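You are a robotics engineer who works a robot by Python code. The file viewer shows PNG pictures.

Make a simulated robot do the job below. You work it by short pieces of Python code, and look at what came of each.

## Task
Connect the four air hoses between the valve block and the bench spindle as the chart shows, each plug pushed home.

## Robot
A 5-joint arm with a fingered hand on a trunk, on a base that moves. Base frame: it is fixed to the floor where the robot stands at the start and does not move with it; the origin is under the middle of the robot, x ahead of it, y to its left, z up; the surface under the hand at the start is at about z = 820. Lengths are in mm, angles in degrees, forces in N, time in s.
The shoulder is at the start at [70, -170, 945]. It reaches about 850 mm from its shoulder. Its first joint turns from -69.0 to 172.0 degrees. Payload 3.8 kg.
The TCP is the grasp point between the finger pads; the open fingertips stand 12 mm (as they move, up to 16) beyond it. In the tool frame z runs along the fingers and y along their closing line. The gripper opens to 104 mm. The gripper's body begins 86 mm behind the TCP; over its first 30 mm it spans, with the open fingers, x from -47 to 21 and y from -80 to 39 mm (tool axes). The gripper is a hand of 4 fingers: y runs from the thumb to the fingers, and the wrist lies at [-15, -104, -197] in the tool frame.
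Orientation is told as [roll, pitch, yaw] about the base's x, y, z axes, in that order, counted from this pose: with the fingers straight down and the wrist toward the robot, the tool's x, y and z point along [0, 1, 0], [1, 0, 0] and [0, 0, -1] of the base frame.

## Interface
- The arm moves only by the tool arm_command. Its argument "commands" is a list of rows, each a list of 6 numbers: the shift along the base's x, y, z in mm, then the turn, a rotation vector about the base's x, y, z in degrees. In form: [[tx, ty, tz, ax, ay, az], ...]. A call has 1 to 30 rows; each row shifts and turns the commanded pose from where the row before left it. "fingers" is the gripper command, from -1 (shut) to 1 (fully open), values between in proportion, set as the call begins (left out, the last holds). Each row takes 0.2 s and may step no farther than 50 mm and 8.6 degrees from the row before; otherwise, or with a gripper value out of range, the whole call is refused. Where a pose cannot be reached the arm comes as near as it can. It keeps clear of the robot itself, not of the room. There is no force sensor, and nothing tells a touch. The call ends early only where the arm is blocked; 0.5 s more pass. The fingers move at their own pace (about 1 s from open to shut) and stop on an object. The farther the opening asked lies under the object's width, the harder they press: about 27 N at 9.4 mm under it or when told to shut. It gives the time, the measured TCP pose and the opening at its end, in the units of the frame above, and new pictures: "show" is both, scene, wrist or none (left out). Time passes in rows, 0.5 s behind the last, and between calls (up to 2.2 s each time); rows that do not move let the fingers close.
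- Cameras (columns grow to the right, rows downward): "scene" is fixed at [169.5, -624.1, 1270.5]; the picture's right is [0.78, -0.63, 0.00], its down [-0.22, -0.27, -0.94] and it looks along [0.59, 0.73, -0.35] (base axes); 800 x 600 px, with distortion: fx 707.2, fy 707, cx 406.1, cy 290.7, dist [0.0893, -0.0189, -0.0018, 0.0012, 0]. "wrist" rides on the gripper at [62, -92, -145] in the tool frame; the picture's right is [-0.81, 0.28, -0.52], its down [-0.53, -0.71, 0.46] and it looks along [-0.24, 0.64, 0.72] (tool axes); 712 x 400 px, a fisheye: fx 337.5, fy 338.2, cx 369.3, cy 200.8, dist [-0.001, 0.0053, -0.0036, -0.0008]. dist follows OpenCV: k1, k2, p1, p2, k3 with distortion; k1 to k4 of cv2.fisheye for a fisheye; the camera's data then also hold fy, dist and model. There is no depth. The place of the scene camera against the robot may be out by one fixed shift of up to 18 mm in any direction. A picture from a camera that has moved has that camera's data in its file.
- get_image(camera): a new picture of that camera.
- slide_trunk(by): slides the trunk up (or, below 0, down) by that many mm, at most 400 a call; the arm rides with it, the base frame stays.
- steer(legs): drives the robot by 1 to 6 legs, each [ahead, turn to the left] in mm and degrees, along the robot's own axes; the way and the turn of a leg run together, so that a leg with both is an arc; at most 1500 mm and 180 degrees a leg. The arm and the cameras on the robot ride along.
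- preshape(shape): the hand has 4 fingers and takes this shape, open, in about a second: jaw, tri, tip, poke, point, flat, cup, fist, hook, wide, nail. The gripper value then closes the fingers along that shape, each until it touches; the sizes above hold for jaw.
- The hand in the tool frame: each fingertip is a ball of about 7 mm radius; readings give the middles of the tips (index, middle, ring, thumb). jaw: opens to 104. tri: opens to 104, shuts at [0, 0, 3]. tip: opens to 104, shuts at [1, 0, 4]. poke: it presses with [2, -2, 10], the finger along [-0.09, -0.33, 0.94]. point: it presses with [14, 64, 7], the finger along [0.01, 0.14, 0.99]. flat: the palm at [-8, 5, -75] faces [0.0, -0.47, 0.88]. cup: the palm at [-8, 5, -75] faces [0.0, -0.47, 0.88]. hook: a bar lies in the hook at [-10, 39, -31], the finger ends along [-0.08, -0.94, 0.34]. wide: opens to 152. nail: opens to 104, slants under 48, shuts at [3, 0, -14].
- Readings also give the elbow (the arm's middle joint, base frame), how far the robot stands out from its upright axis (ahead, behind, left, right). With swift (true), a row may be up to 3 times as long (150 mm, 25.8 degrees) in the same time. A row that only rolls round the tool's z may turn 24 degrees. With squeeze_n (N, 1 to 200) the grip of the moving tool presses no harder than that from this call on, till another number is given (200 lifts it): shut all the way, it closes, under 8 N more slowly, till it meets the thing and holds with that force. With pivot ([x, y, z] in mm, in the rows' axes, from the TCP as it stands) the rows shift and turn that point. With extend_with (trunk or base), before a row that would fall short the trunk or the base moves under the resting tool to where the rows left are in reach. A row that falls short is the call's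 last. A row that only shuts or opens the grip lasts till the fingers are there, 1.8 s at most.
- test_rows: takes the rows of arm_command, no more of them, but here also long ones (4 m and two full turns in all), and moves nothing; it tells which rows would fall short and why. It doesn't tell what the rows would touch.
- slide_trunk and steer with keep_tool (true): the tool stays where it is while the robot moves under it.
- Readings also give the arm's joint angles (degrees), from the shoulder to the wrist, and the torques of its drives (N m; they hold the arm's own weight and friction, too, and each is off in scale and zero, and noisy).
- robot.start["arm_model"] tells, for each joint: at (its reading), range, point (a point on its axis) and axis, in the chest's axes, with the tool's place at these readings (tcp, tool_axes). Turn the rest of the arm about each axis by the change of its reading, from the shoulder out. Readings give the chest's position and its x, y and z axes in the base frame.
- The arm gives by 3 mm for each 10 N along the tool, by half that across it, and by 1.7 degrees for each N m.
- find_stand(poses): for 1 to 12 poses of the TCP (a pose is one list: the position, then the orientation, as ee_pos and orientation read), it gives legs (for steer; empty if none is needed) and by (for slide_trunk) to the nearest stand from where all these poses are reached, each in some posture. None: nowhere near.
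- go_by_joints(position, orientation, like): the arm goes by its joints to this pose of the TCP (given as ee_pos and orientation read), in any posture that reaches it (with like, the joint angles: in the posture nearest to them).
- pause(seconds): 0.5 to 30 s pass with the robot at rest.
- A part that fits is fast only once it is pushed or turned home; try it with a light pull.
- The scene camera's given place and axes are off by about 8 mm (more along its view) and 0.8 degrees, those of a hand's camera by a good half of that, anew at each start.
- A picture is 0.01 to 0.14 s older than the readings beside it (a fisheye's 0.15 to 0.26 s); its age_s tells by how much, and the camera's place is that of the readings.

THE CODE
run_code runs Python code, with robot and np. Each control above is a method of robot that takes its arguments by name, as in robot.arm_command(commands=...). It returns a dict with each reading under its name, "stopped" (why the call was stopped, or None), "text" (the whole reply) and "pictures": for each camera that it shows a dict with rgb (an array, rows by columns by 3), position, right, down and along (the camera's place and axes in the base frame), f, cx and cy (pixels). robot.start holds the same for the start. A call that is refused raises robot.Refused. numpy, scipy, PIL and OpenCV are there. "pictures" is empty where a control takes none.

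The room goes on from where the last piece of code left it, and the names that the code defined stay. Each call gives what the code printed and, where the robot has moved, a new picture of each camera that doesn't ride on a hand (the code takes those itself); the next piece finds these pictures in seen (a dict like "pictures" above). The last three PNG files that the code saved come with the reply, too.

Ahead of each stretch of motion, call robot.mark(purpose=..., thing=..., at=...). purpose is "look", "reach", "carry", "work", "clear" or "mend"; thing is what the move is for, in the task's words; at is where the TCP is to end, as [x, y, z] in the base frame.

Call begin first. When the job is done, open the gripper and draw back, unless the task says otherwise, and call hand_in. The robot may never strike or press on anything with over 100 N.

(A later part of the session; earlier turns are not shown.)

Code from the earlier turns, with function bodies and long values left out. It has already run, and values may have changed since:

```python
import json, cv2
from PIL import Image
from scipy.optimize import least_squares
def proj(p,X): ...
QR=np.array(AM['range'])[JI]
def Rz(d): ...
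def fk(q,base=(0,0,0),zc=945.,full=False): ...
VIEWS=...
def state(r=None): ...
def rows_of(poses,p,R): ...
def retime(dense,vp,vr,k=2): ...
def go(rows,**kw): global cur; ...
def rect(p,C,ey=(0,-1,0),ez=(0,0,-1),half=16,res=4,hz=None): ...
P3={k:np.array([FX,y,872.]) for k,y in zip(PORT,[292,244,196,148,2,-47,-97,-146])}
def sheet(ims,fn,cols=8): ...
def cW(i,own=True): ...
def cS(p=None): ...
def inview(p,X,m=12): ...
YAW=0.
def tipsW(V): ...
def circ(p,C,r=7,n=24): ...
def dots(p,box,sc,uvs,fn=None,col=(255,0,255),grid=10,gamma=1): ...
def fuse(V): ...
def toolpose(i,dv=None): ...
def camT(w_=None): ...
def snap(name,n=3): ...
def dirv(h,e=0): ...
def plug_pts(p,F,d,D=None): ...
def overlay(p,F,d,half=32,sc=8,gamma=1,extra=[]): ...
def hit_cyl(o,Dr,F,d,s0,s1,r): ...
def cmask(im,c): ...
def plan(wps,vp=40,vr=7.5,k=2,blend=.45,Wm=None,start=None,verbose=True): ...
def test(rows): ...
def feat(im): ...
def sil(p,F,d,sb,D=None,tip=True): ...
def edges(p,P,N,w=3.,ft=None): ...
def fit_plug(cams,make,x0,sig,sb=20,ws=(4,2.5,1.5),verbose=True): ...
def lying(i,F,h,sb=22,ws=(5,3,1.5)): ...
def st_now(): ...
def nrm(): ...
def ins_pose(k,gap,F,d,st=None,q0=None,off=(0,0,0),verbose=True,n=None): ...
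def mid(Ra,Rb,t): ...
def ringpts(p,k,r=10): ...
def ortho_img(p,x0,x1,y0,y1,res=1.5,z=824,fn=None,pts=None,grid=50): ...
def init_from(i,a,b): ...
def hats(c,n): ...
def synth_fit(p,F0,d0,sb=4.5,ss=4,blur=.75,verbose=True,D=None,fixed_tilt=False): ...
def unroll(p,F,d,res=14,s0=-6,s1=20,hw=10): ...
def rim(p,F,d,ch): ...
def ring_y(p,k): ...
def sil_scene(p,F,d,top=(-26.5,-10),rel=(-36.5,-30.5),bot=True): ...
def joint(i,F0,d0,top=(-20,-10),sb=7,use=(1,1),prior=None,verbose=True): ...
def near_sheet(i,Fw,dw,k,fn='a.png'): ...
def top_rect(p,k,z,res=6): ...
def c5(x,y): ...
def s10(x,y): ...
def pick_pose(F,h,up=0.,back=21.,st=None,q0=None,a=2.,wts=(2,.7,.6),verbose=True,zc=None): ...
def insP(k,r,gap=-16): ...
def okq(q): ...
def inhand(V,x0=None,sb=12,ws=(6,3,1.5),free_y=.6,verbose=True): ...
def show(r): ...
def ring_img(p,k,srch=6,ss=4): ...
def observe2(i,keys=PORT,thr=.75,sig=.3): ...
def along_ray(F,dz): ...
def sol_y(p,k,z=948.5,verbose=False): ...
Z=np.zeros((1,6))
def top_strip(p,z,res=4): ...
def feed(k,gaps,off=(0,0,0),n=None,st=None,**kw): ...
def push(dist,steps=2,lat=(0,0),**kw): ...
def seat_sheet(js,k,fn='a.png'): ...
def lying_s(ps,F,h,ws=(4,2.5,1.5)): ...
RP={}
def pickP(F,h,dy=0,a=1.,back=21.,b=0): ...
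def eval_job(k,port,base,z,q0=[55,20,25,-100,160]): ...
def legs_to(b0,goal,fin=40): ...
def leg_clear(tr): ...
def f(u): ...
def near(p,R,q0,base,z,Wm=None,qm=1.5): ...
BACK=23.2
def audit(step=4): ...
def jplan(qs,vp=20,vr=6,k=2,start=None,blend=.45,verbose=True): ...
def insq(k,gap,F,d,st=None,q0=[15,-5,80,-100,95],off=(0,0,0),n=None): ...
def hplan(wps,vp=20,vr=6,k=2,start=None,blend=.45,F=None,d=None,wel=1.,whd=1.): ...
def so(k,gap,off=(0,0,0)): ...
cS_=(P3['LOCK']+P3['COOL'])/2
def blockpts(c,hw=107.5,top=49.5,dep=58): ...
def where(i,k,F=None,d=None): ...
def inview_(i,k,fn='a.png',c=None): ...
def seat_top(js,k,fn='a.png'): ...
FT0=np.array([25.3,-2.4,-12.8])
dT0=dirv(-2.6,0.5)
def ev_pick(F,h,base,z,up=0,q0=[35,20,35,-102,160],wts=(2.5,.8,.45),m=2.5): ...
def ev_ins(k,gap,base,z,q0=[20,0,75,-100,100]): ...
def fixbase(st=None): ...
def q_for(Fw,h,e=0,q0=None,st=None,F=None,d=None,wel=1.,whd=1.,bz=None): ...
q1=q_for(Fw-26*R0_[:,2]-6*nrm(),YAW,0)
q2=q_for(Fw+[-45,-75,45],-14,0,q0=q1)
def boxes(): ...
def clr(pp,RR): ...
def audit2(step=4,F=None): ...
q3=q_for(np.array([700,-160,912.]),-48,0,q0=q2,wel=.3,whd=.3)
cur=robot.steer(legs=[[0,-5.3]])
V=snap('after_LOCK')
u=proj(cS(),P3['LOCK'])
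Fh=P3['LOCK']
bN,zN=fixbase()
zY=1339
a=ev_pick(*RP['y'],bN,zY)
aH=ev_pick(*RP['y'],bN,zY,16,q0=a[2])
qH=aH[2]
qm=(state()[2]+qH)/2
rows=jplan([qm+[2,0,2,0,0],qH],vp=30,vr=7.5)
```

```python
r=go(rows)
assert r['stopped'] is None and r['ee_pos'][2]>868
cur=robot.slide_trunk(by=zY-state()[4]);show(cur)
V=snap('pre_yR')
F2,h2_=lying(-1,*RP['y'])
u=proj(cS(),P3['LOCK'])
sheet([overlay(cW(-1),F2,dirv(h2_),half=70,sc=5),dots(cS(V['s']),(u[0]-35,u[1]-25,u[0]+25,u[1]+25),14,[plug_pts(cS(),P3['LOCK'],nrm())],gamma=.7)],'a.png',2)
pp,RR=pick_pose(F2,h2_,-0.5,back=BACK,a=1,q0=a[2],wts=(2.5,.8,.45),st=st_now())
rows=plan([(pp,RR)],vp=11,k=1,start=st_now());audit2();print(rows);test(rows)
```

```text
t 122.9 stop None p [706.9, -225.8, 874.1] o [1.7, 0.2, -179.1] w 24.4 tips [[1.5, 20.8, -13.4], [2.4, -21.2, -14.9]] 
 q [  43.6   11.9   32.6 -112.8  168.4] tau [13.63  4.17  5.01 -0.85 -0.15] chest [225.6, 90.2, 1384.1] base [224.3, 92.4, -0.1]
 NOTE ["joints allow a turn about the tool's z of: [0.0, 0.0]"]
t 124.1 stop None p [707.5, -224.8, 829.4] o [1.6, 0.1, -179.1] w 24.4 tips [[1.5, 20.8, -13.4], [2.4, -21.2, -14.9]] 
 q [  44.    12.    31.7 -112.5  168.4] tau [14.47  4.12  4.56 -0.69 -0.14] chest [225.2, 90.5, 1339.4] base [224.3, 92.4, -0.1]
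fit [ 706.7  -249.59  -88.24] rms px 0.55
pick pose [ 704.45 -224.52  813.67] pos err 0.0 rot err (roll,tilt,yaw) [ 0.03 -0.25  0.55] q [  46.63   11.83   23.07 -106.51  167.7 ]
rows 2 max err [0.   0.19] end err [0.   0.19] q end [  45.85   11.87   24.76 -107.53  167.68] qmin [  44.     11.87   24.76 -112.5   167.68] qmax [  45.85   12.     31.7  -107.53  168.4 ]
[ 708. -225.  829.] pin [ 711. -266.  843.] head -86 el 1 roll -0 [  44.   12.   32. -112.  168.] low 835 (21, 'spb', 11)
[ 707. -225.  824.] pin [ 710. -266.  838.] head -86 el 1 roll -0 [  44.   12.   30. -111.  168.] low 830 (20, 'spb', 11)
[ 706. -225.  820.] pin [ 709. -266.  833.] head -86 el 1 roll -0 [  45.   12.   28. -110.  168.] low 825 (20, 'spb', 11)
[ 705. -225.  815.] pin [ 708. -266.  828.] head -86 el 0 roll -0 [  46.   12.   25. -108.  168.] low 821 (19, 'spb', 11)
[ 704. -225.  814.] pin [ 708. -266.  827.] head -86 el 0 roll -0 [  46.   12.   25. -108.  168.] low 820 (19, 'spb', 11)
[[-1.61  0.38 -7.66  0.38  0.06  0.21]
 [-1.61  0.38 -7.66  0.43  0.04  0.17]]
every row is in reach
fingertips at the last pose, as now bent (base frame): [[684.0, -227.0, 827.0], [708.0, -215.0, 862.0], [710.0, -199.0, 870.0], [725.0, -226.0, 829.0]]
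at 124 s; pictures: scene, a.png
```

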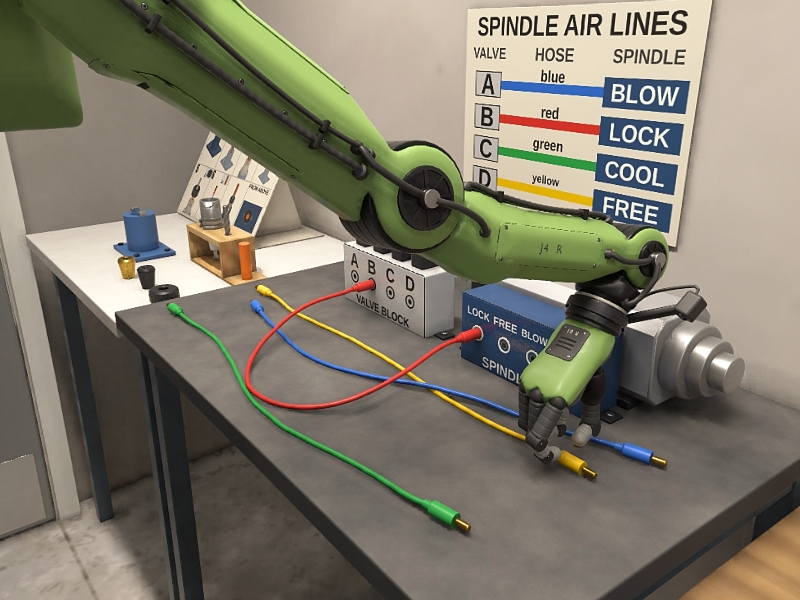

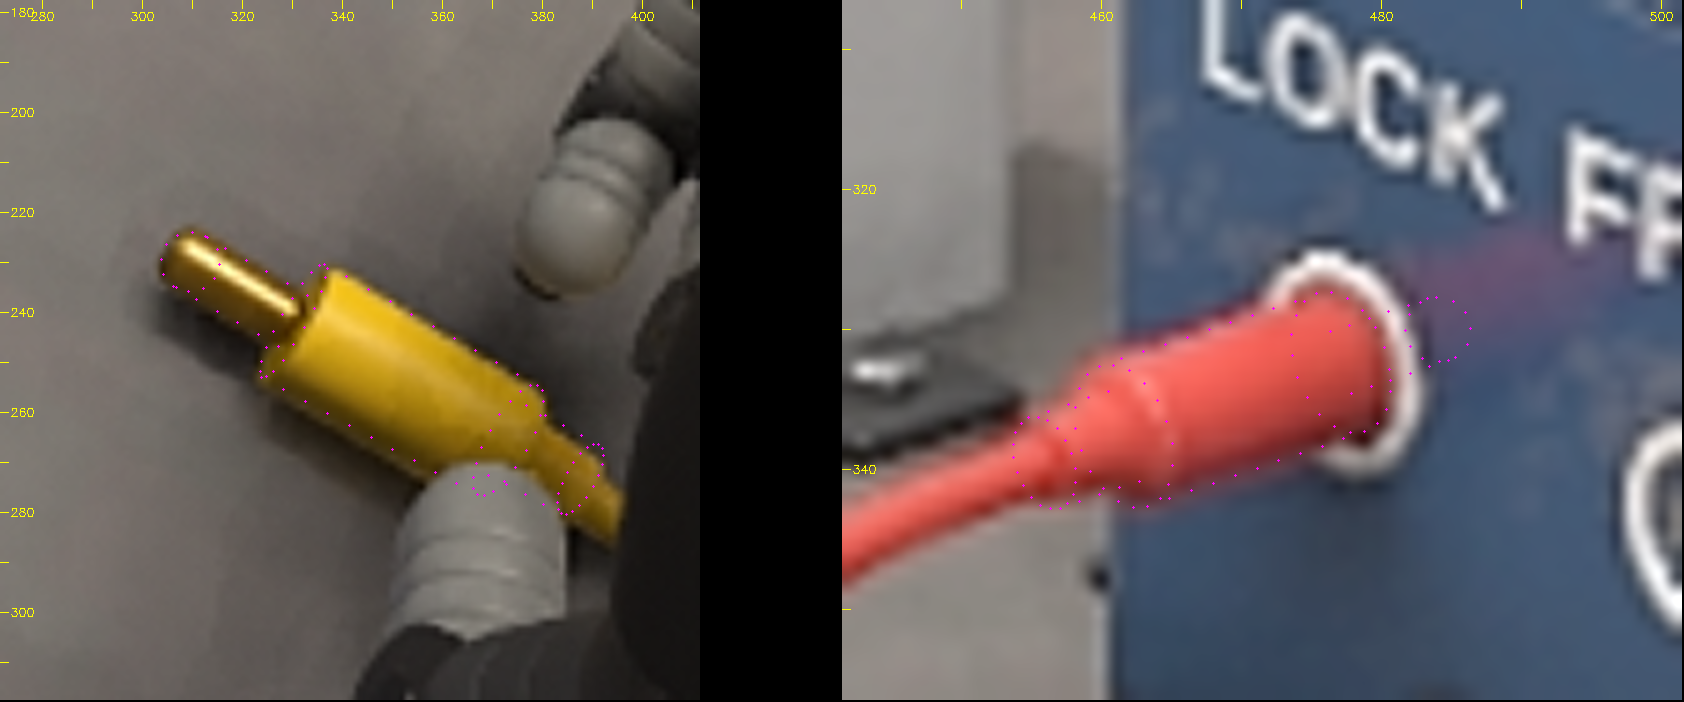

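```python
V=snap('pre_yR2')
F2,h2_=lying(-1,*RP['y'],sb=27);print(toolpose(-1)[0],toolpose(-2)[0],fk(*state()[2:])[0])
print(lying_s(cS(V['s']),*RP['y']))
Fb,hb=lying(-1,*RP['b'],sb=27) if inview(cW(-1),RP['b'][0]) else (0,0)
i=len(VIEWS)-1
dots(cW(i),(0,100,450,400),3,[plug_pts(cW(i),RP[k][0],dirv(RP[k][1])) for k in 'yb'],'a.png',grid=50);
u=proj(cS(),RP['y'][0]);dots(cS(V['s']),(u[0]-60,u[1]-50,u[0]+30,u[1]+20),12,[plug_pts(cS(),RP['y'][0],dirv(RP['y'][1]))]+[circ(cS(),t_,7) for t_ in tipsW(V)[[0,3]]],'b.png',gamma=.7);
```

```text
fit [ 706.59 -249.52  -87.82] rms px 0.53
[ 707.67 -225.28  828.99] [ 707.67 -225.28  828.99] [ 706.44 -225.73  829.88]
fit [ 708.81 -248.33  -89.71] rms px 0.57
(array([ 708.81, -248.33,  827.3 ]), np.float64(-89.71007489314786))
fit [ 778.93 -281.23  -73.72] rms px 0.74
at 124 s; pictures: a.png, b.png
```

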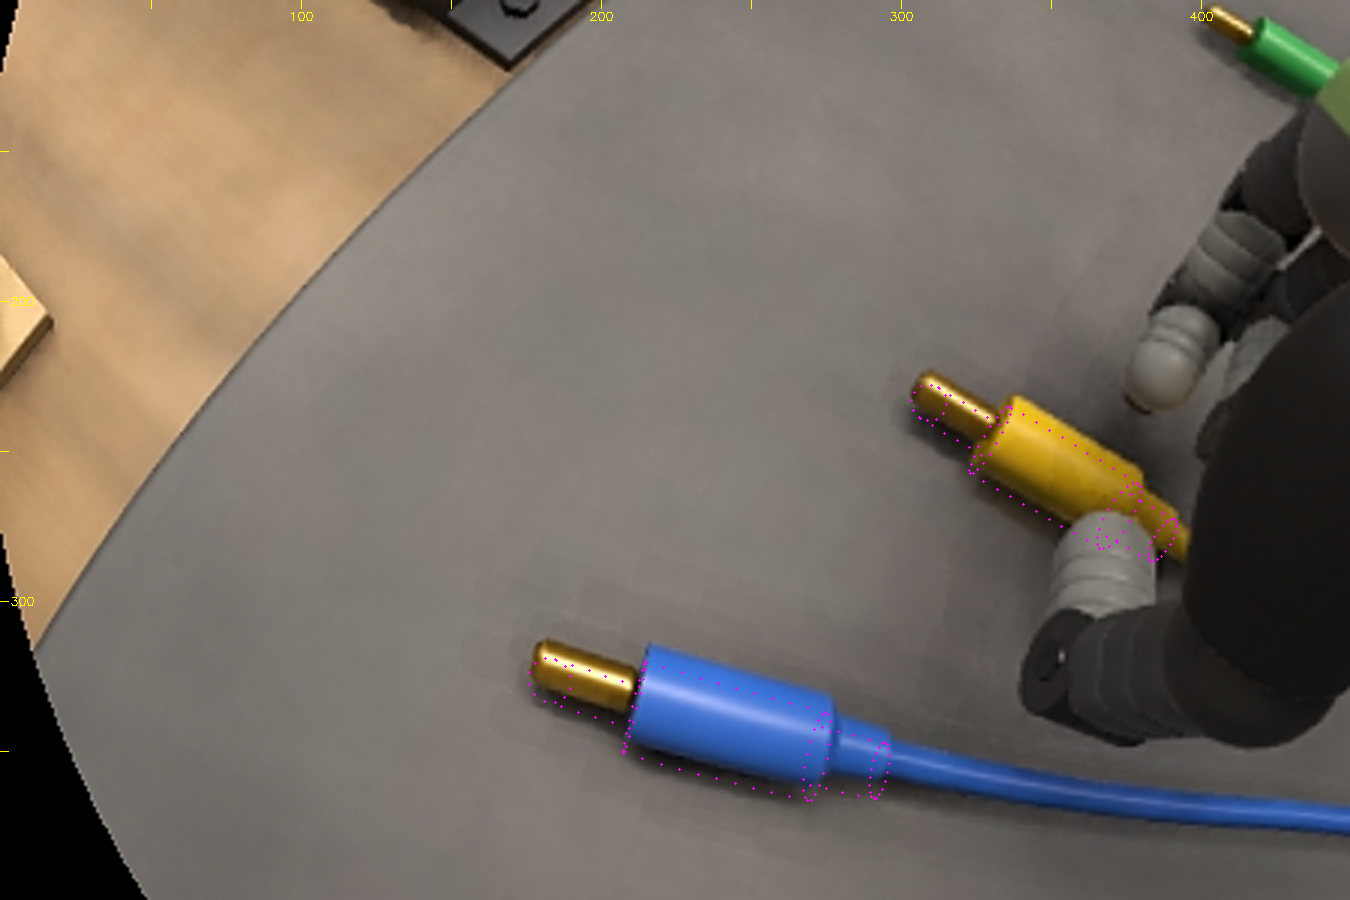

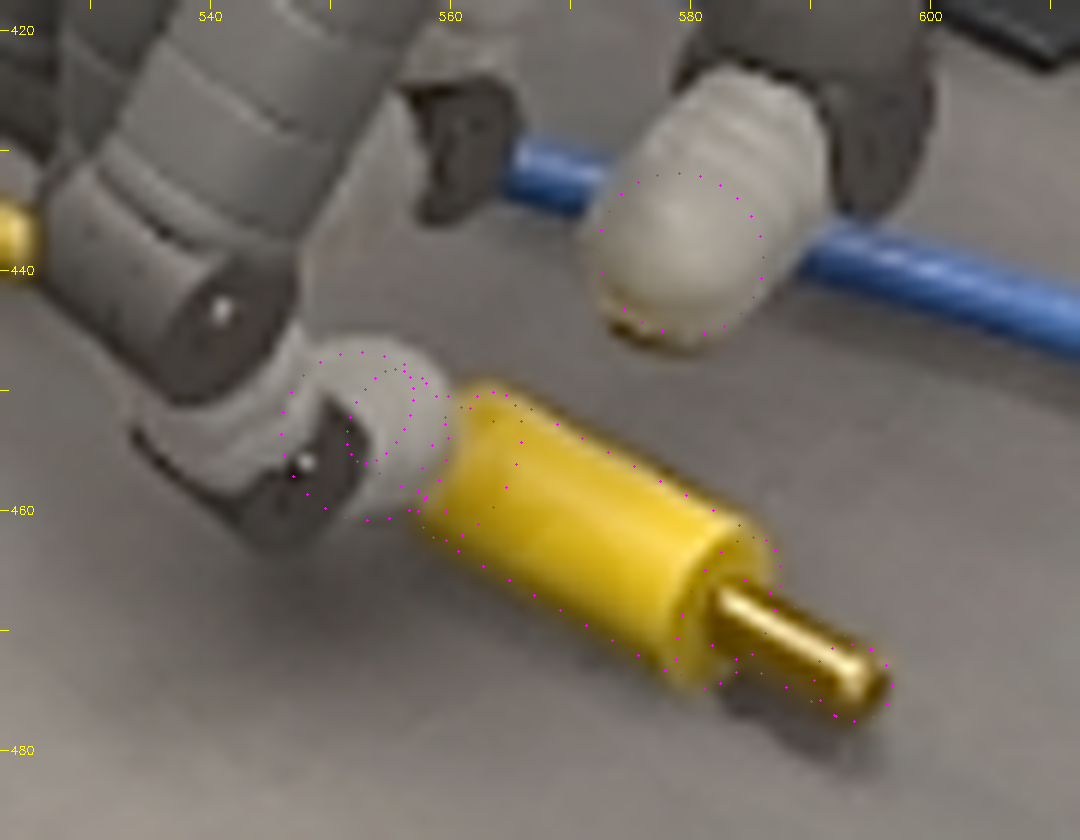

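```python
F2=np.array([707.0,-249.4,827]);h2_=-88.8
pp,RR=pick_pose(F2,h2_,-0.5,back=BACK,a=1,q0=a[2],wts=(2.5,.8,.45),st=st_now())
rows=plan([(pp,RR)],vp=8,k=1,start=st_now())
r=go(np.vstack([rows,Z]))
V=snap('at_yR');print(tipsW(V))
F3,h3=lying(-1,F2,h2_);tp,tR=toolpose(-1);Ft=tR.T@(F3-tp);print(F3,h3,'in tool',Ft,tR.T@dirv(h3))
ims=[overlay(cW(-1),F3,dirv(h3),half=70,sc=5)]
if abs(Ft[1]+1.5)<3.5 and 22.5<Ft[0]<27.5 and tipsW(V)[[0,3],2].max()<829.5:
    r=go([[0]*6]*2,fingers=-1,squeeze_n=5)
    V=snap('shut_yR');x,F,d,p=inhand(V,[Ft[0],-2,-13.5,-2,0]);print(F,d);ims.append(overlay(p,F,d,half=70,sc=5))
sheet(ims,'a.png',2)
```

```text
pick pose [ 704.99 -224.34  813.67] pos err 0.0 rot err (roll,tilt,yaw) [ 0.02 -0.15  0.32] q [  47.18   11.8    21.96 -105.98  168.04]
rows 2 max err [0.  0.2] end err [0.  0.2] q end [  46.37   11.84   23.72 -107.05  168.02] qmin [  44.     11.84   23.72 -112.5   168.02] qmax [  46.37   12.     31.7  -107.05  168.4 ]
t 124.8 stop None p [704.2, -224.9, 813.3] o [0.8, -0.1, -179.1] w 24.4 tips [[1.5, 20.8, -13.4], [2.4, -21.2, -14.9]] 
 q [  46.7   11.8   23.  -106.6  168. ] tau [13.88  3.17  4.97 -0.79 -0.09] chest [225.5, 90.4, 1339.4] base [224.3, 92.4, -0.1]
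 NOTE ["joints allow a turn about the tool's z of: [0.0, 0.0]"]
[[ 683.74 -226.37  827.03]
 [ 708.01 -214.67  861.23]
 [ 710.87 -199.01  868.39]
 [ 725.75 -226.57  828.47]]
fit [ 708.17 -248.82  -87.89] rms px 0.545
[ 708.17 -248.82  827.  ] -87.89471493367876 in tool [ 24.34  -3.26 -13.07] [ 1.   -0.02  0.01]
t 126.3 stop None p [704.0, -224.7, 813.0] o [0.8, -0.1, -179.0] w 10.1 tips [[4.0, 11.8, -14.1], [3.6, -14.7, -14.7]] 
 q [  46.6   11.8   23.  -106.6  168. ] tau [14.81  3.76  4.52 -0.79 -0.11] chest [225.4, 90.5, 1339.4] base [224.3, 92.4, -0.1]
 NOTE ["joints allow a turn about the tool's z of: [0.0, 0.0]"]
fit [ 26.56  -2.18 -17.85  -4.19  -3.28] rms px 0.405
[ 26.56  -3.84 -19.15] [ 1.   -0.07 -0.06]
at 126 s; pictures: scene, a.png
```

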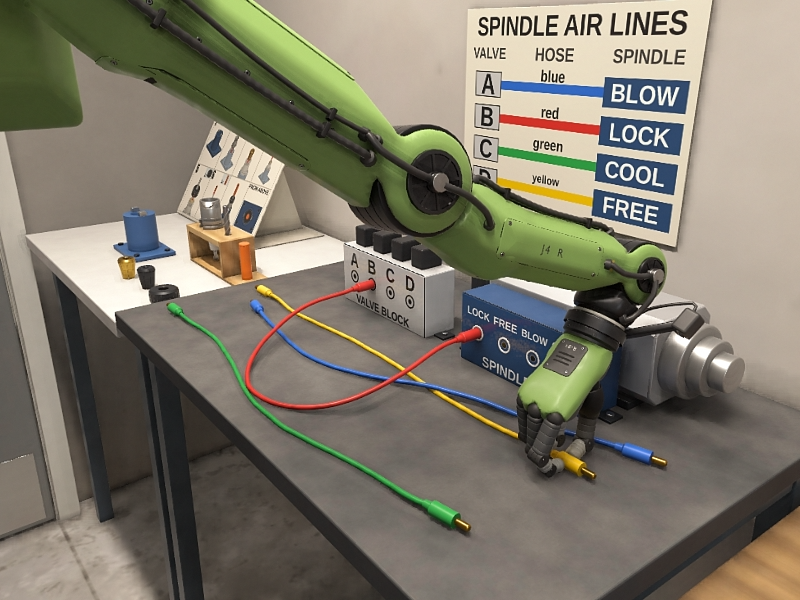

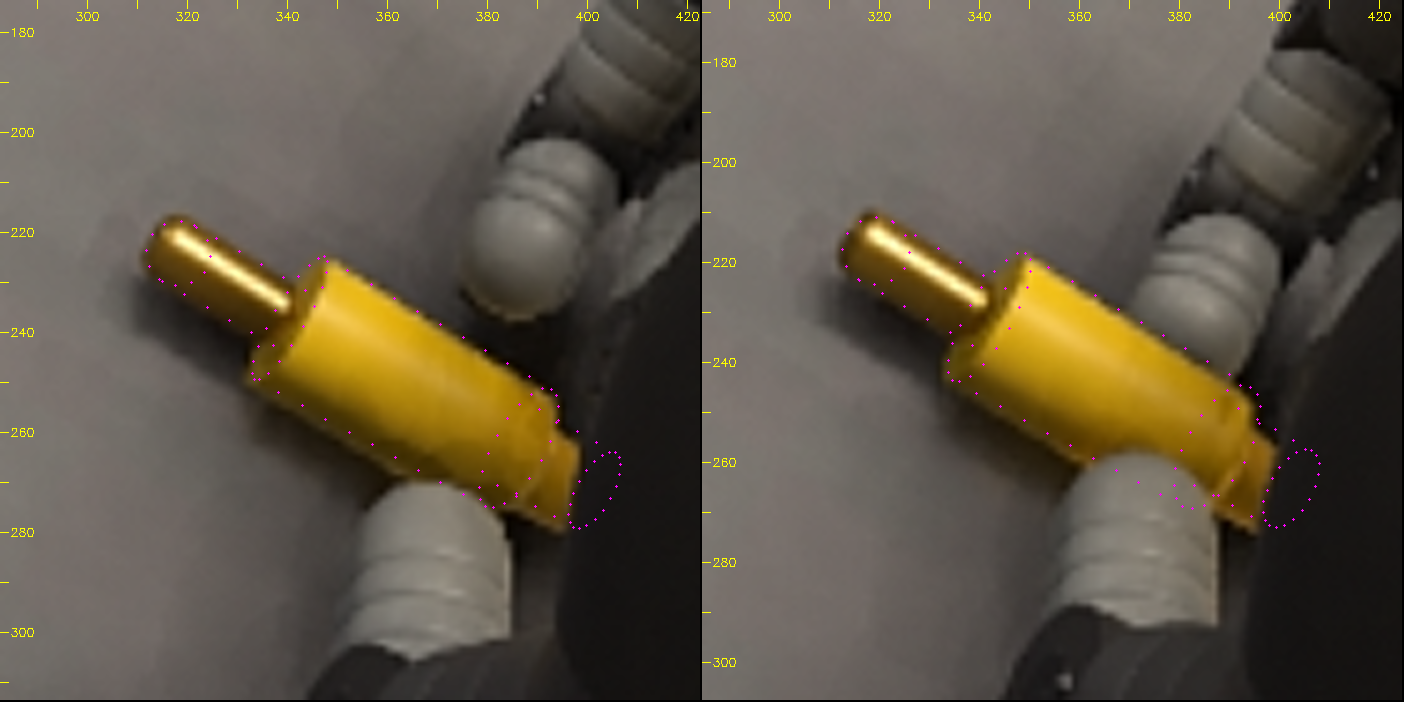

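```python
FT=FT0.copy();dT=dT0.copy()
p0_,R0_=st_now()[:2];F0=p0_+R0_@FT
rows=hplan([(F0+[0,2,24],-86,1),(np.array([712,-205,872.]),-56,4),(np.array([728,-120,884.]),-20,2),(so('FREE',40,(0,-12,10)),YAW-1,0),(so('FREE',22),YAW,0)],start=st_now(),wel=.3,whd=.4);audit2();test(rows)
```

```text
rows 28 max err [19.53 73.49 37.65] end [ 0.32  3.78 35.2 ]
[ 704. -225.  813.] pin [ 707. -266.  827.] head -86 el 0 roll -0 [  47.   12.   23. -107.  168.] low 819 (19, 'spb', 11)
[ 704. -224.  819.] pin [ 707. -265.  833.] head -86 el 1 roll -0 [  45.   12.   27. -109.  168.] low 825 (20, 'spb', 11)
[ 704. -224.  825.] pin [ 707. -265.  839.] head -86 el 1 roll -1 [  44.   12.   30. -112.  168.] low 830 (21, 'spb', 11)
[ 704. -220.  837.] pin [ 708. -261.  849.] head -86 el -1 roll -3 [  47.   12.   27. -113.  167.] low 840 (22, 'spb', 11)
[ 703. -211.  846.] pin [ 710. -252.  855.] head -83 el -6 roll -5 [  51.   12.   20. -113.  162.] low 848 (20, 'spb', 10)
[ 705. -205.  847.] pin [ 710. -246.  858.] head -86 el -3 roll -6 [  51.   11.   20. -113.  167.] low 849 (14, 'spb', 10)
[ 708. -199.  849.] pin [ 711. -240.  861.] head -88 el -1 roll -5 [  51.   10.   20. -113.  170.] low 851 (10, 'spb', 10)
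[ 717. -174.  852.] pin [ 722. -216.  863.] head -86 el -2 roll -5 [  52.    8.   20. -113.  170.] low 854 (1, 'spb', 10)
[ 724. -152.  853.] pin [ 729. -194.  864.] head -85 el -3 roll -4 [  52.    6.   20. -113.  170.] low 856 (-1, 'spb', 10)
[ 728. -136.  855.] pin [ 734. -177.  865.] head -84 el -4 roll -4 [  53.    4.   20. -113.  170.] low 858 (-2, 'spb', 10)
[ 732. -114.  857.] pin [ 739. -156.  866.] head -82 el -5 roll -3 [  53.    2.   20. -113.  170.] low 860 (-2, 'spb', 9)
[738. -76. 860.] pin [ 747. -118.  868.] head -79 el -7 roll -2 [  54.   -1.   20. -113.  170.] low 865 (-6, 'spb', 9)
[739. -59. 862.] pin [ 749. -101.  869.] head -78 el -8 roll -2 [  54.   -3.   20. -113.  170.] low 867 (-7, 'spb', 9)
[740. -49. 863.] pin [750. -91. 870.] head -77 el -9 roll -2 [  54.   -4.   20. -113.  170.] low 868 (-7, 'spb', 9)
[740. -38. 865.] pin [751. -79. 871.] head -76 el -9 roll -2 [  54.   -5.   20. -113.  170.] low 869 (-7, 'spb', 9)
[742. -29. 866.] pin [758. -69. 869.] head -70 el -14 roll -0 [  54.   -5.   20. -113.  163.] low 872 (-8, 'spb', 9)
[743. -28. 867.] pin [763. -66. 865.] head -62 el -19 roll 2 [  54.   -4.   20. -113.  153.] low 870 (-8, 'spb', 9)
[729. -45. 878.] pin [769. -51. 862.] head 2 el -37 roll 36 [  54.    0.   22. -113.   91.] low 858 (-2, 'spin', 13)
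[732. -43. 876.] pin [772. -49. 861.] head 2 el -36 roll 37 [  52.   -0.   24. -113.   91.] low 856 (-1, 'spin', 13)
[733. -42. 875.] pin [773. -48. 860.] head 3 el -35 roll 37 [  52.   -0.   25. -113.   90.] low 855 (-1, 'spin', 13)
every row is in reach
fingertips at the last pose, as now bent (base frame): [[738.0, -60.0, 879.0], [753.0, -72.0, 917.0], [744.0, -74.0, 934.0], [747.0, -41.0, 891.0]]
at 126 s; pictures: scene
```

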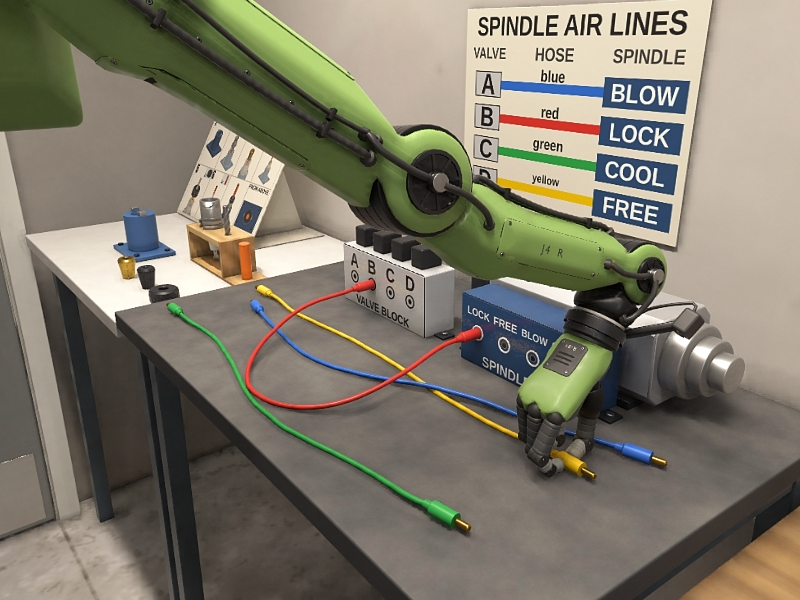

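```python
def lifted(dz):
    p,R,q,b,z=st_now();return (p+[0,0,dz],R,q,b,z+dz)
s_=lifted(42);F0=s_[0]+s_[1]@FT
def yplan(s_):
    F0=s_[0]+s_[1]@FT
    return hplan([(np.array([712,-215,874.]),-62,2),(np.array([726,-125,888.]),-22,1),(so('FREE',40,(0,-12,10)),YAW-1,0),(so('FREE',22),YAW,0)],start=s_,wel=.3,whd=.4)
rows=yplan(s_);audit2()
```

```text
rows 19 max err [0.01 0.07 0.61] end [0. 0. 0.]
[ 704. -225.  855.] pin [ 707. -266.  869.] head -86 el 0 roll -0 [  47.   12.   23. -107.  168.] low 861 (35, 'spb', 10)
[ 704. -216.  856.] pin [ 710. -257.  870.] head -80 el 1 roll 5 [  35.   11.   47. -113.  164.] low 858 (37, 'spb', 10)
[ 704. -208.  858.] pin [ 713. -248.  872.] head -74 el 1 roll 12 [  28.   11.   61. -113.  160.] low 855 (42, 'spb', 9)
[ 704. -191.  860.] pin [ 719. -230.  874.] head -63 el 2 roll 19 [  21.   10.   75. -111.  151.] low 851 (52, 'spb', 9)
[ 703. -172.  864.] pin [ 724. -208.  878.] head -53 el 2 roll 24 [  17.    9.   82. -109.  142.] low 851 (58, 'spb', 3)
[ 704. -154.  867.] pin [ 729. -186.  881.] head -44 el 2 roll 26 [  15.    8.   86. -108.  134.] low 853 (63, 'spb', 3)
[ 704. -136.  871.] pin [ 734. -164.  884.] head -35 el 1 roll 29 [  14.    7.   88. -107.  126.] low 854 (67, 'spb', 3)
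[ 707. -101.  874.] pin [ 744. -121.  886.] head -20 el 1 roll 32 [  14.    5.   90. -105.  111.] low 855 (72, 'spb', 3)
[711. -79. 872.] pin [750. -94. 884.] head -11 el 0 roll 34 [  15.    3.   88. -104.  103.] low 851 (72, 'spb', 3)
[713. -69. 871.] pin [753. -82. 882.] head -8 el 0 roll 35 [  15.    2.   87. -103.  100.] low 850 (71, 'spb', 3)
[716. -58. 869.] pin [756. -69. 881.] head -4 el 0 roll 36 [  16.    1.   86. -103.   96.] low 847 (66, 'spb', 7)
[723. -49. 866.] pin [763. -58. 877.] head -2 el 0 roll 37 [  17.    0.   83. -101.   94.] low 843 (57, 'spb', 7)
[727. -46. 863.] pin [768. -54. 874.] head -2 el 0 roll 37 [  18.    0.   81. -100.   94.] low 840 (51, 'spb', 7)
[730. -44. 861.] pin [771. -52. 872.] head -2 el 0 roll 37 [  19.   -0.   80. -100.   94.] low 838 (48, 'spb', 7)
[733. -42. 860.] pin [774. -50. 871.] head -1 el 0 roll 37 [ 19.  -0.  79. -99.  94.] low 837 (45, 'spb', 7)
[735. -41. 859.] pin [776. -49. 870.] head -1 el 0 roll 37 [ 20.  -0.  78. -99.  94.] low 836 (43, 'spb', 7)
at 126 s; pictures: none, as the robot has not moved
```

```python
robot.mark(purpose='carry',thing='yellow hose plug to the FREE port',at=[777,-42,859])
r=go([[0,0,0,0,0,0]],squeeze_n=10)
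cur=robot.slide_trunk(by=42);show(cur)
assert cur['width']>6
rows=yplan(state());t_=robot.test_rows(commands=np.round(rows,3).tolist())['text'];print(t_[:60])
assert 'every row' in t_ and plan.last['qs'][-1][2]>60
r=go(np.vstack([rows,Z]))
V=snap('so_FREE')
x,F,d,p=inhand(V,[25.3,-2,-14,-2,0]);print(F,d)
iL=[j for j,v in enumerate(VIEWS) if v['name']=='so_LOCK'][0]
box=(295,190,415,290)
sheet([dots(p,box,7,[plug_pts(p,FT0,dT0)]),dots(dict(camT(),rgb=VIEWS[iL]['p']['rgb']),box,7,[plug_pts(p,FT0,dT0)])],'a.png',2)
i=len(VIEWS)-1
dots(cW(i),(0,0,430,400),3,[proj(cW(i),blockpts(cS_)),plug_pts(cW(i),P3['LOCK'],nrm())],'b.png',grid=50);where(-1,'FREE')
```

```text
t 127.0 stop None p [704.1, -224.8, 813.1] o [0.8, -0.1, -179.0] w 7.9 tips [[4.3, 10.0, -12.9], [1.2, -14.9, -14.9]] 
 q [  46.7   11.8   23.  -106.6  168. ] tau [14.71  3.77  4.43 -0.81 -0.12] chest [225.4, 90.4, 1339.4] base [224.3, 92.4, -0.1]
 NOTE ["joints allow a turn about the tool's z of: [0.0, 0.0]"]
t 128.3 stop None p [704.4, -225.1, 855.3] o [0.9, -0.1, -179.0] w 7.8 tips [[4.3, 10.0, -12.9], [3.4, -13.6, -15.0]] 
 q [  46.2   11.8   24.1 -107.3  168. ] tau [14.26  4.18  4.94 -0.89 -0.15] chest [225.6, 89.7, 1381.1] base [224.3, 92.4, -0.1]
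rows 30 max err [ 3.26 36.73 40.92] end [0. 0. 0.]
every row is in reach
fingertips at the last pose, as now be
Traceback (most recent call last):
  File "code107", line 7, in <module>
    r=go(np.vstack([rows,Z]))
  File "code14", line 42, in go
    cur=robot.arm_command(commands=np.round(rows,3).tolist(),**kw);show(cur);return cur
Refused: the rows must be a list of 1 to 30 entries
at 129 s; pictures: scene
```

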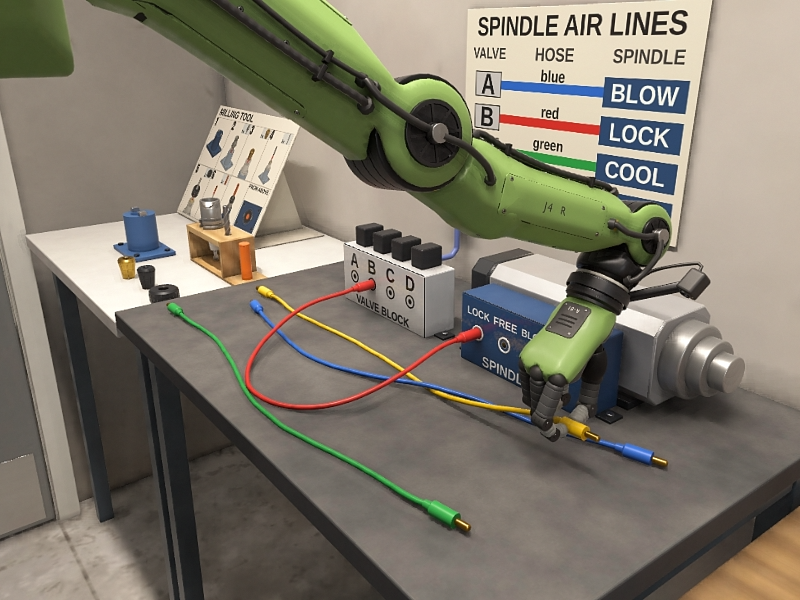

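```python
def hplan(wps,vp=20,vr=6,k=2,start=None,blend=.45,F=None,d=None,wel=1.,whd=1.,qend=None):
    """wps: (plug face position, heading, elevation); the roll about the plug is free"""
    p,R,q,base,z=start or state();F=FT if F is None else F;d=dT if d is None else d
    pf,Rf=fk(q,base,z);base=(base[0]+(p-pf)[0],base[1]+(p-pf)[1],base[2]);z=z+(p-pf)[2]
    he=lambda v:np.degrees([np.arctan2(v[1],v[0]),np.arcsin(v[2])])
    X=[np.r_[p+Rf@F,he(Rf@d)]]+[np.r_[w_[0],w_[1],w_[2]] for w_ in wps];n=len(X);lin=lambda a,b,t:a+(b-a)*t;pts=[];a=X[0]
    for i in range(1,n-1):
        l0=np.linalg.norm((X[i]-X[i-1])[:3])+1e-6;l1=np.linalg.norm((X[i+1]-X[i])[:3])+1e-6;dd=blend*min(l0,l1)
        b=lin(X[i],X[i-1],dd/l0);c=lin(X[i],X[i+1],dd/l1)
        pts+=[lin(a,b,t) for t in np.linspace(0,1,10)[:-1]]+[lin(lin(b,X[i],t),lin(X[i],c,t),t) for t in np.linspace(0,1,7)[:-1]];a=c
    pts+=[lin(a,X[-1],t) for t in np.linspace(0,1,14)]
    lo,hi=QR[:,0]+1.5,QR[:,1]-1.5;lo[2]=20;qq=np.array(q if qend is None else qend,float);qs=[];er=[]
    for x in (pts if qend is None else pts[::-1]):
        def res(y):
            pp,RR=fk(y,base,z);e=he(RR@d)-x[3:];e[0]=(e[0]+180)%360-180
            return np.r_[(pp+RR@F-x[:3])*2,e*[whd,wel],(y-qq)*.01]
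        o=least_squares(res,np.clip(qq,lo+1e-3,hi-1e-3),bounds=(lo,hi));qq=o.x;qs.append(qq);er.append([np.linalg.norm(o.fun[:3])/2,abs(o.fun[3])/whd,abs(o.fun[4])/wel])
    if qend is not None:
        qs=qs[::-1];er=er[::-1]
        if np.abs(qs[0]-q).max()>.2: print('start mismatch',(qs[0]-q).round(1));qs=[lin(np.array(q),qs[1],t) for t in np.linspace(0,1,8)]+qs[2:]
    dense=[fk(x,base,z) for x in qs];rows=rows_of(retime(dense,vp,vr,k),p,dense[0][1]);jump=np.abs(np.diff(qs,axis=0)).max()
    plan.last=dict(dense=dense,qs=np.array(qs),base=base,z=z,err=np.max(er,0),jump=jump);print('rows',len(rows),'max err',np.max(er,0),'end',np.array(er[-1]),'jump',jump.round(1))
    return rows
V=snap('lift_yR');x,F,d,p=inhand(V,[25.3,-2,-14,-2,0]);print(F,d)
rows=hplan([(np.array([712,-215,874.]),-62,2),(np.array([726,-125,888.]),-22,1),(so('FREE',40,(0,-12,10)),YAW-1,0),(so('FREE',22),YAW,0)],start=st_now(),wel=.3,whd=.4,qend=[20,0,78,-99,94]);audit2(3);test(rows);print(rows)
```

```text
fit [ 26.49  -3.24 -17.05  -2.39  -3.15] rms px 0.325
[ 26.49  -4.18 -18.29] [ 1.   -0.04 -0.05]
start mismatch [-0.2 -0.   0.5 -0.2  0. ]
rows 19 max err [0.02 0.13 1.27] end [0. 0. 0.] jump 8.2
[ 704. -225.  855.] pin [ 708. -266.  869.] head -86 el 0 roll -0 [  46.   12.   24. -107.  168.] low 861 (35, 'spb', 10)
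[ 705. -224.  855.] pin [ 708. -265.  869.] head -86 el 0 roll 0 [  45.   12.   27. -108.  168.] low 861 (34, 'spb', 10)
[ 704. -223.  856.] pin [ 708. -264.  869.] head -85 el 1 roll 1 [  43.   12.   31. -110.  167.] low 861 (34, 'spb', 10)
[ 704. -219.  856.] pin [ 710. -259.  870.] head -82 el 1 roll 4 [  37.   11.   43. -113.  165.] low 859 (36, 'spb', 10)
[ 705. -213.  857.] pin [ 712. -253.  871.] head -77 el 2 roll 11 [  29.   11.   59. -113.  163.] low 855 (41, 'spb', 9)
[ 704. -206.  858.] pin [ 714. -246.  872.] head -73 el 2 roll 13 [  27.   11.   64. -113.  159.] low 854 (43, 'spb', 9)
[ 704. -191.  861.] pin [ 719. -230.  874.] head -63 el 2 roll 19 [  21.   10.   76. -111.  151.] low 851 (52, 'spb', 9)
[ 703. -177.  863.] pin [ 723. -213.  877.] head -55 el 2 roll 23 [  17.   10.   81. -110.  144.] low 851 (57, 'spb', 3)
[ 704. -163.  866.] pin [ 727. -197.  879.] head -48 el 2 roll 25 [  16.    9.   85. -109.  138.] low 852 (61, 'spb', 3)
[ 704. -149.  868.] pin [ 731. -181.  881.] head -42 el 1 roll 27 [  15.    8.   87. -108.  132.] low 853 (64, 'spb', 3)
[ 704. -136.  871.] pin [ 734. -164.  884.] head -35 el 1 roll 29 [  14.    7.   89. -107.  126.] low 854 (67, 'spb', 3)
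[ 706. -110.  874.] pin [ 741. -132.  886.] head -23 el 1 roll 31 [  14.    5.   90. -106.  114.] low 855 (71, 'spb', 3)
[710. -84. 873.] pin [ 749. -100.  884.] head -13 el 1 roll 34 [  14.    3.   89. -104.  105.] low 852 (72, 'spb', 3)
[712. -76. 872.] pin [751. -91. 883.] head -11 el 0 roll 34 [  15.    3.   88. -104.  102.] low 851 (71, 'spb', 3)
[713. -69. 871.] pin [753. -82. 882.] head -8 el 0 roll 35 [  15.    2.   87. -104.  100.] low 850 (71, 'spb', 3)
[715. -61. 870.] pin [755. -72. 881.] head -5 el 0 roll 36 [  16.    1.   86. -103.   97.] low 848 (68, 'spb', 7)
[719. -53. 868.] pin [759. -63. 879.] head -3 el 0 roll 36 [  17.    1.   85. -102.   95.] low 846 (62, 'spb', 7)
[725. -47. 864.] pin [766. -56. 875.] head -2 el -0 roll 37 [  18.    0.   82. -101.   94.] low 842 (54, 'spb', 7)
[727. -46. 863.] pin [768. -54. 874.] head -2 el -0 roll 37 [  18.   -0.   81. -101.   94.] low 840 (51, 'spb', 7)
[730. -44. 862.] pin [771. -53. 873.] head -2 el -0 roll 37 [  19.   -0.   80. -100.   94.] low 839 (49, 'spb', 7)
[732. -43. 861.] pin [773. -51. 871.] head -1 el -0 roll 37 [  19.   -0.   80. -100.   94.] low 838 (47, 'spb', 7)
[734. -41. 859.] pin [775. -50. 870.] head -1 el -0 roll 37 [ 19.  -0.  79. -99.  94.] low 836 (44, 'spb', 7)
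[735. -41. 859.] pin [776. -49. 870.] head -1 el -0 roll 37 [ 19.  -0.  78. -99.  94.] low 836 (43, 'spb', 7)
every row is in reach
fingertips at the last pose, as now bent (base frame): [[737.0, -57.0, 864.0], [725.0, -74.0, 909.0], [708.0, -76.0, 915.0], [738.0, -39.0, 880.0]]
[[-0.11  2.11  0.25 -0.05 -1.22  1.58]
 [-0.05  3.91  0.52  0.15 -2.77  2.87]
 [ 0.45  3.76  0.08 -0.44 -4.99  3.03]
 [-0.32  6.35  1.17  1.01 -3.35  4.66]
 [-0.47  7.15  1.36  1.21 -2.86  5.08]
 [-0.29  7.6   1.29  1.04 -2.97  5.08]
 [-0.23  8.92  1.57  1.15 -2.42  5.34]
 [-0.01 10.84  1.97  1.28 -1.84  5.54]
 [ 0.11 11.7   2.16  1.3  -1.39  5.67]
 [ 0.13 11.69  2.19  1.24 -1.05  5.75]
 [ 0.2  11.62  2.2   1.17 -0.78  5.81]
 [ 0.42 11.78  2.02  1.14 -0.58  5.84]
 [ 1.06 12.75  1.24  1.19 -0.42  5.85]
 [ 1.77 13.9   0.33  1.28 -0.3   5.83]
 [ 2.81 15.73 -1.06  1.44 -0.15  5.8 ]
 [ 3.56 16.93 -2.    1.53  0.01  5.78]
 [ 6.59 16.75 -3.6   1.5   0.12  5.2 ]
 [ 9.73  7.21 -5.37  0.63 -0.    0.94]
 [ 5.08  3.23 -2.81  0.27 -0.01  0.28]]
at 129 s; pictures: scene
```

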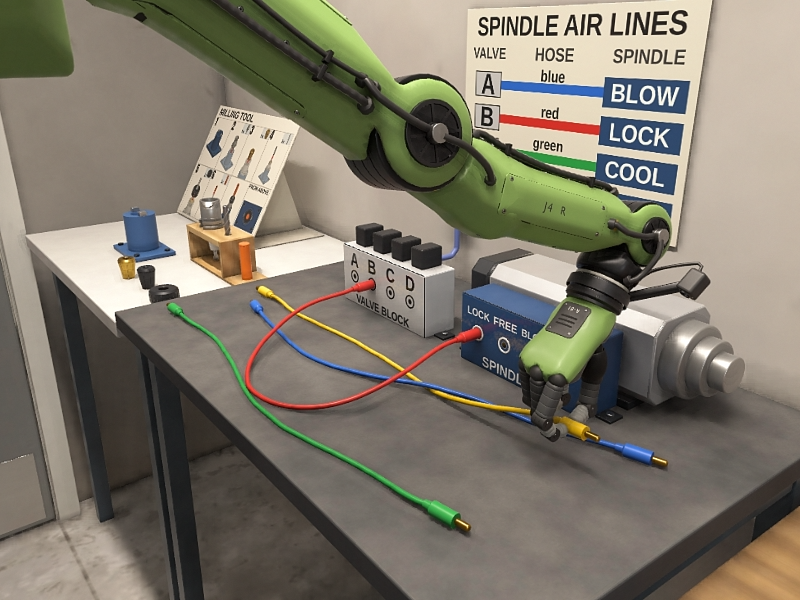

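```python
r=go(np.vstack([rows,Z]))
V=snap('so_FREE')
x,F,d,p=inhand(V,[25.3,-2,-14,-2,0]);print(F,d)
iL=[j for j,v in enumerate(VIEWS) if v['name']=='so_LOCK'][0]
box=(295,190,415,290)
sheet([dots(p,box,7,[plug_pts(p,FT0,dT0)]),dots(dict(camT(),rgb=VIEWS[iL]['p']['rgb']),box,7,[plug_pts(p,FT0,dT0)])],'a.png',2)
i=len(VIEWS)-1
dots(cW(i),(0,0,430,400),3,[proj(cW(i),blockpts(cS_)),plug_pts(cW(i),P3['LOCK'],nrm())],'b.png',grid=50);where(-1,'FREE')
```

```text
t 133.1 stop None p [734.9, -41.2, 859.6] o [-1.4, 37.2, -94.4] w 7.5 tips [[4.3, 10.0, -12.9], [3.4, -13.6, -15.0]] 
 q [ 19.5  -0.3  78.5 -99.1  93.6] tau [10.3   0.59  5.45 -0.05 -0.09] chest [225.3, 89.9, 1381.1] base [224.3, 92.4, -0.1]
 NOTE ["joints allow a turn about the tool's z of: [10.0, -10.0]"]
fit [ 24.73  -2.   -14.18   1.11   0.25] rms px 0.425
[ 24.73  -1.6  -14.09] [1.   0.02 0.  ]
face rel. port [-37.84  -0.95  -0.16] pin [-21.84  -0.93  -0.14] head 0.1 el 0.1
at 134 s; pictures: scene, a.png, b.png
```

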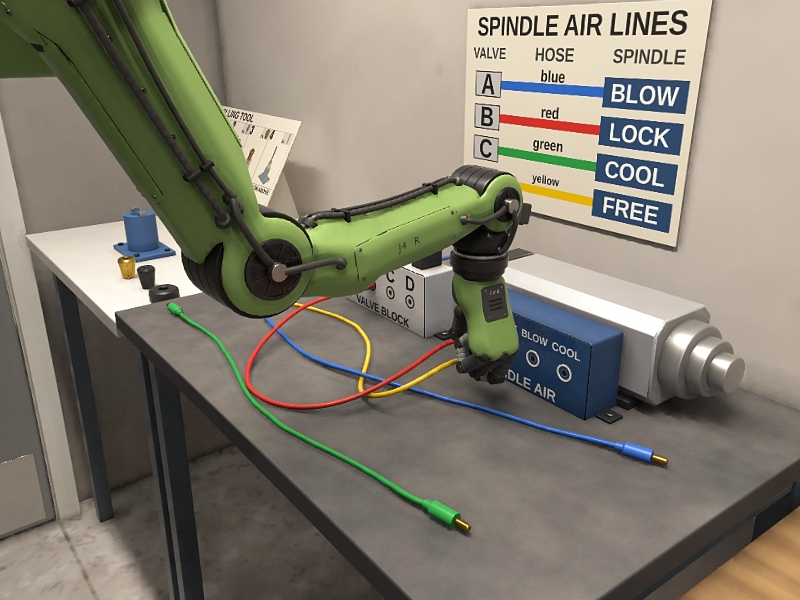

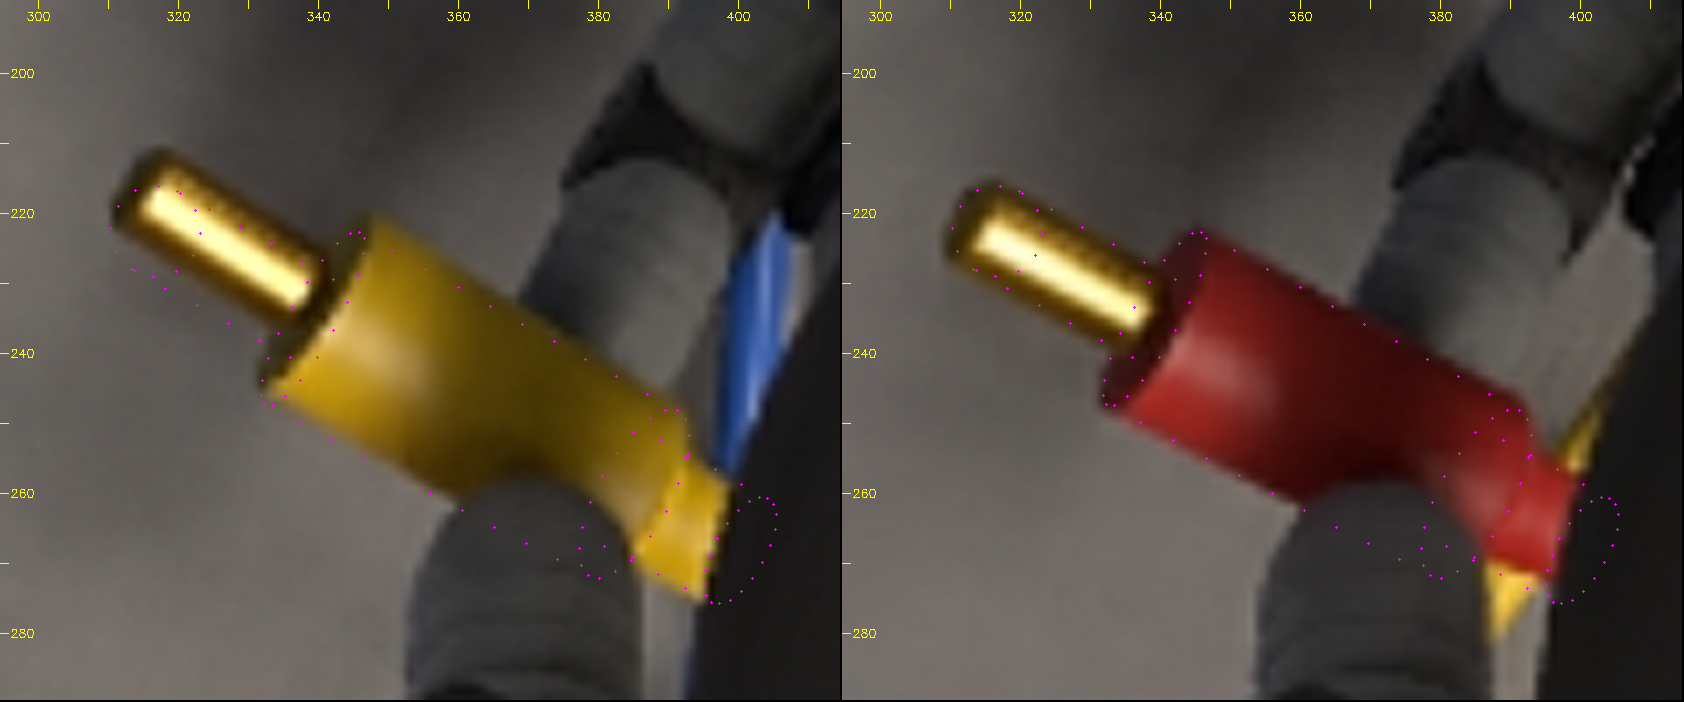

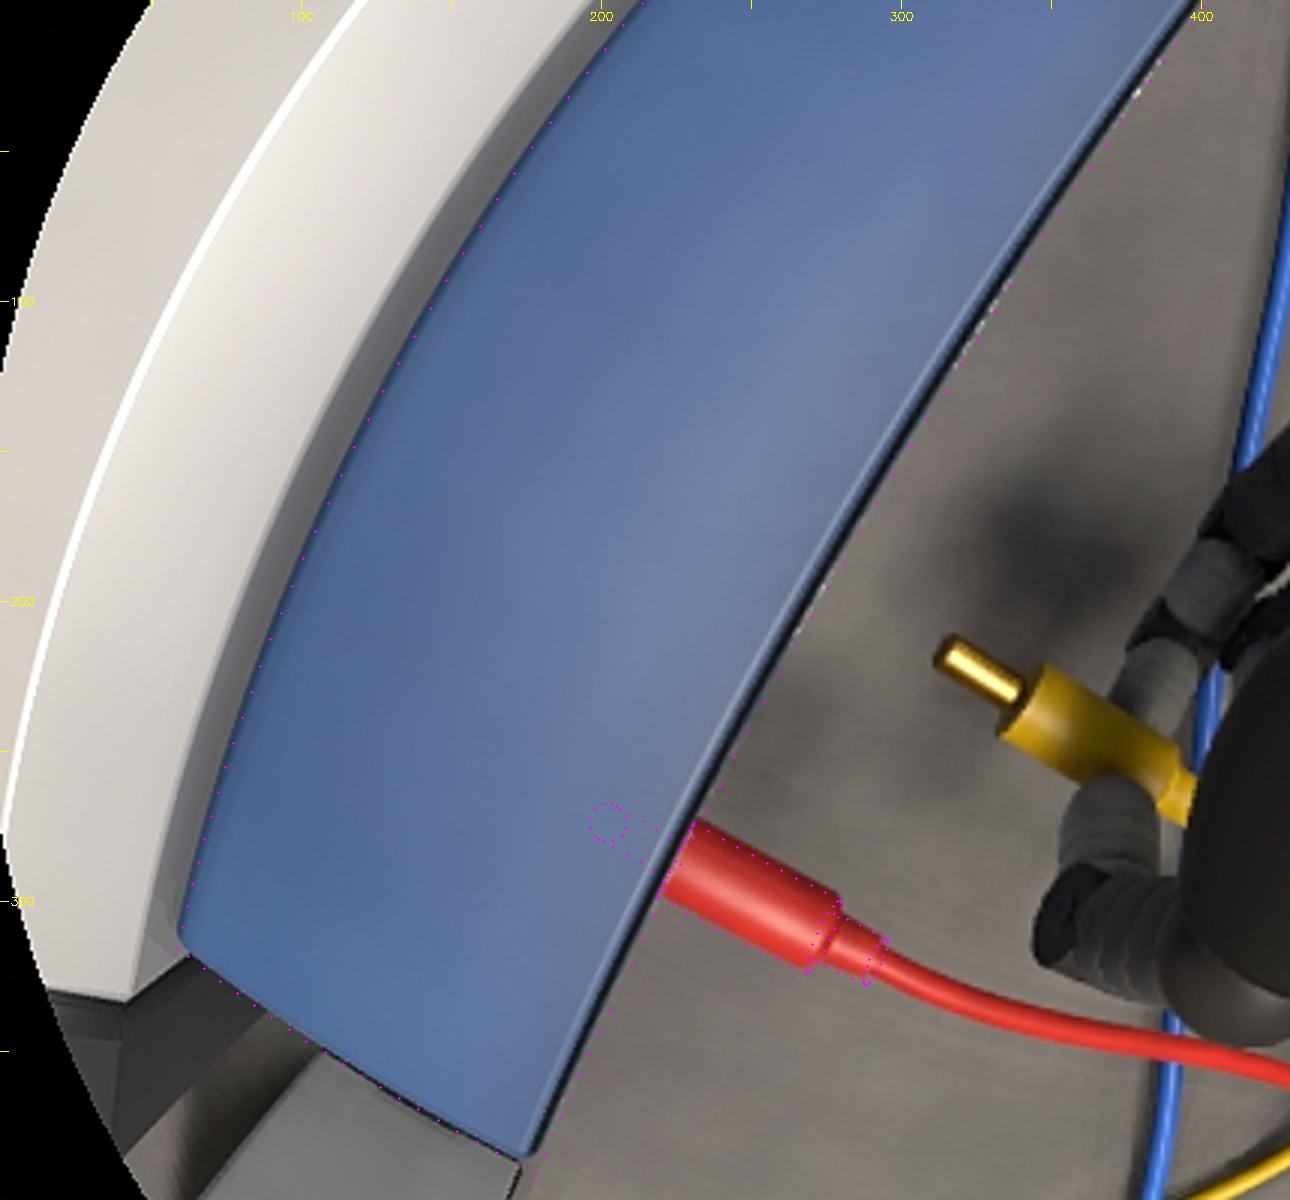

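```python
pL=dict(camT(),rgb=VIEWS[iL]['p']['rgb']);xL,FL,dL,_=inhand(VIEWS[iL],[25.3,-2,-14,-2,0])
def face_img(p,F,d,res=22):
    v=F-p['position'];v/=np.linalg.norm(v);a=np.cross(d,v);a/=np.linalg.norm(a);e=np.cross(v,a);e*=np.sign(e@d)
    im=rect(p,F+2*e,ey=e,ez=a,half=17,hz=9,res=res);im=(255*(im/255.)**.5).astype(np.uint8).copy()
    for s_ in range(-8,9,2): X=int((17-2+s_)*res);cv2.line(im,(X,0),(X,20 if s_ else 40),(255,0,255),1)
    return im
sheet([face_img(p,F,d),face_img(pL,FL,dL)],'a.png',1)
def seated(i,k,verbose=True):
    x_=fit_plug([(cW(i),1)],lambda y:(P3[k]+y[0]*nrm()+y[1]*Rz(YAW)[:,1],dirv(YAW+y[2])),[0,0,0],np.array([3,3,.5]),30,(4,2.5,1.5),verbose);return x_
seated(-1,'LOCK')
u=proj(cS(),P3['FREE']);tp,tR=toolpose(-1);Fw,dw=tp+tR@F,tR@d
b=dots(cS(V['s']),(u[0]-70,u[1]-20,u[0]-20,u[1]+35),14,[plug_pts(cS(),Fw,dw),proj(cS(),[Fw-s_*dw for s_ in range(38,70,2)])],gamma=.7)
u=proj(cS(),P3['LOCK']);tp,tR=toolpose(iL);Fw,dw=tp+tR@FL,tR@dL
c=dots(cS(VIEWS[iL]['s']),(u[0]-70,u[1]-20,u[0]-20,u[1]+35),14,[plug_pts(cS(),Fw,dw),proj(cS(),[Fw-s_*dw for s_ in range(38,70,2)])],gamma=.7)
sheet([b,c],'b.png',2)
```

```text
fit [ 25.56  -1.72 -14.04  -3.3    1.09] rms px 0.225
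fit [-0.32 -0.95 -0.46] rms px 0.18
at 134 s; pictures: a.png, b.png
```

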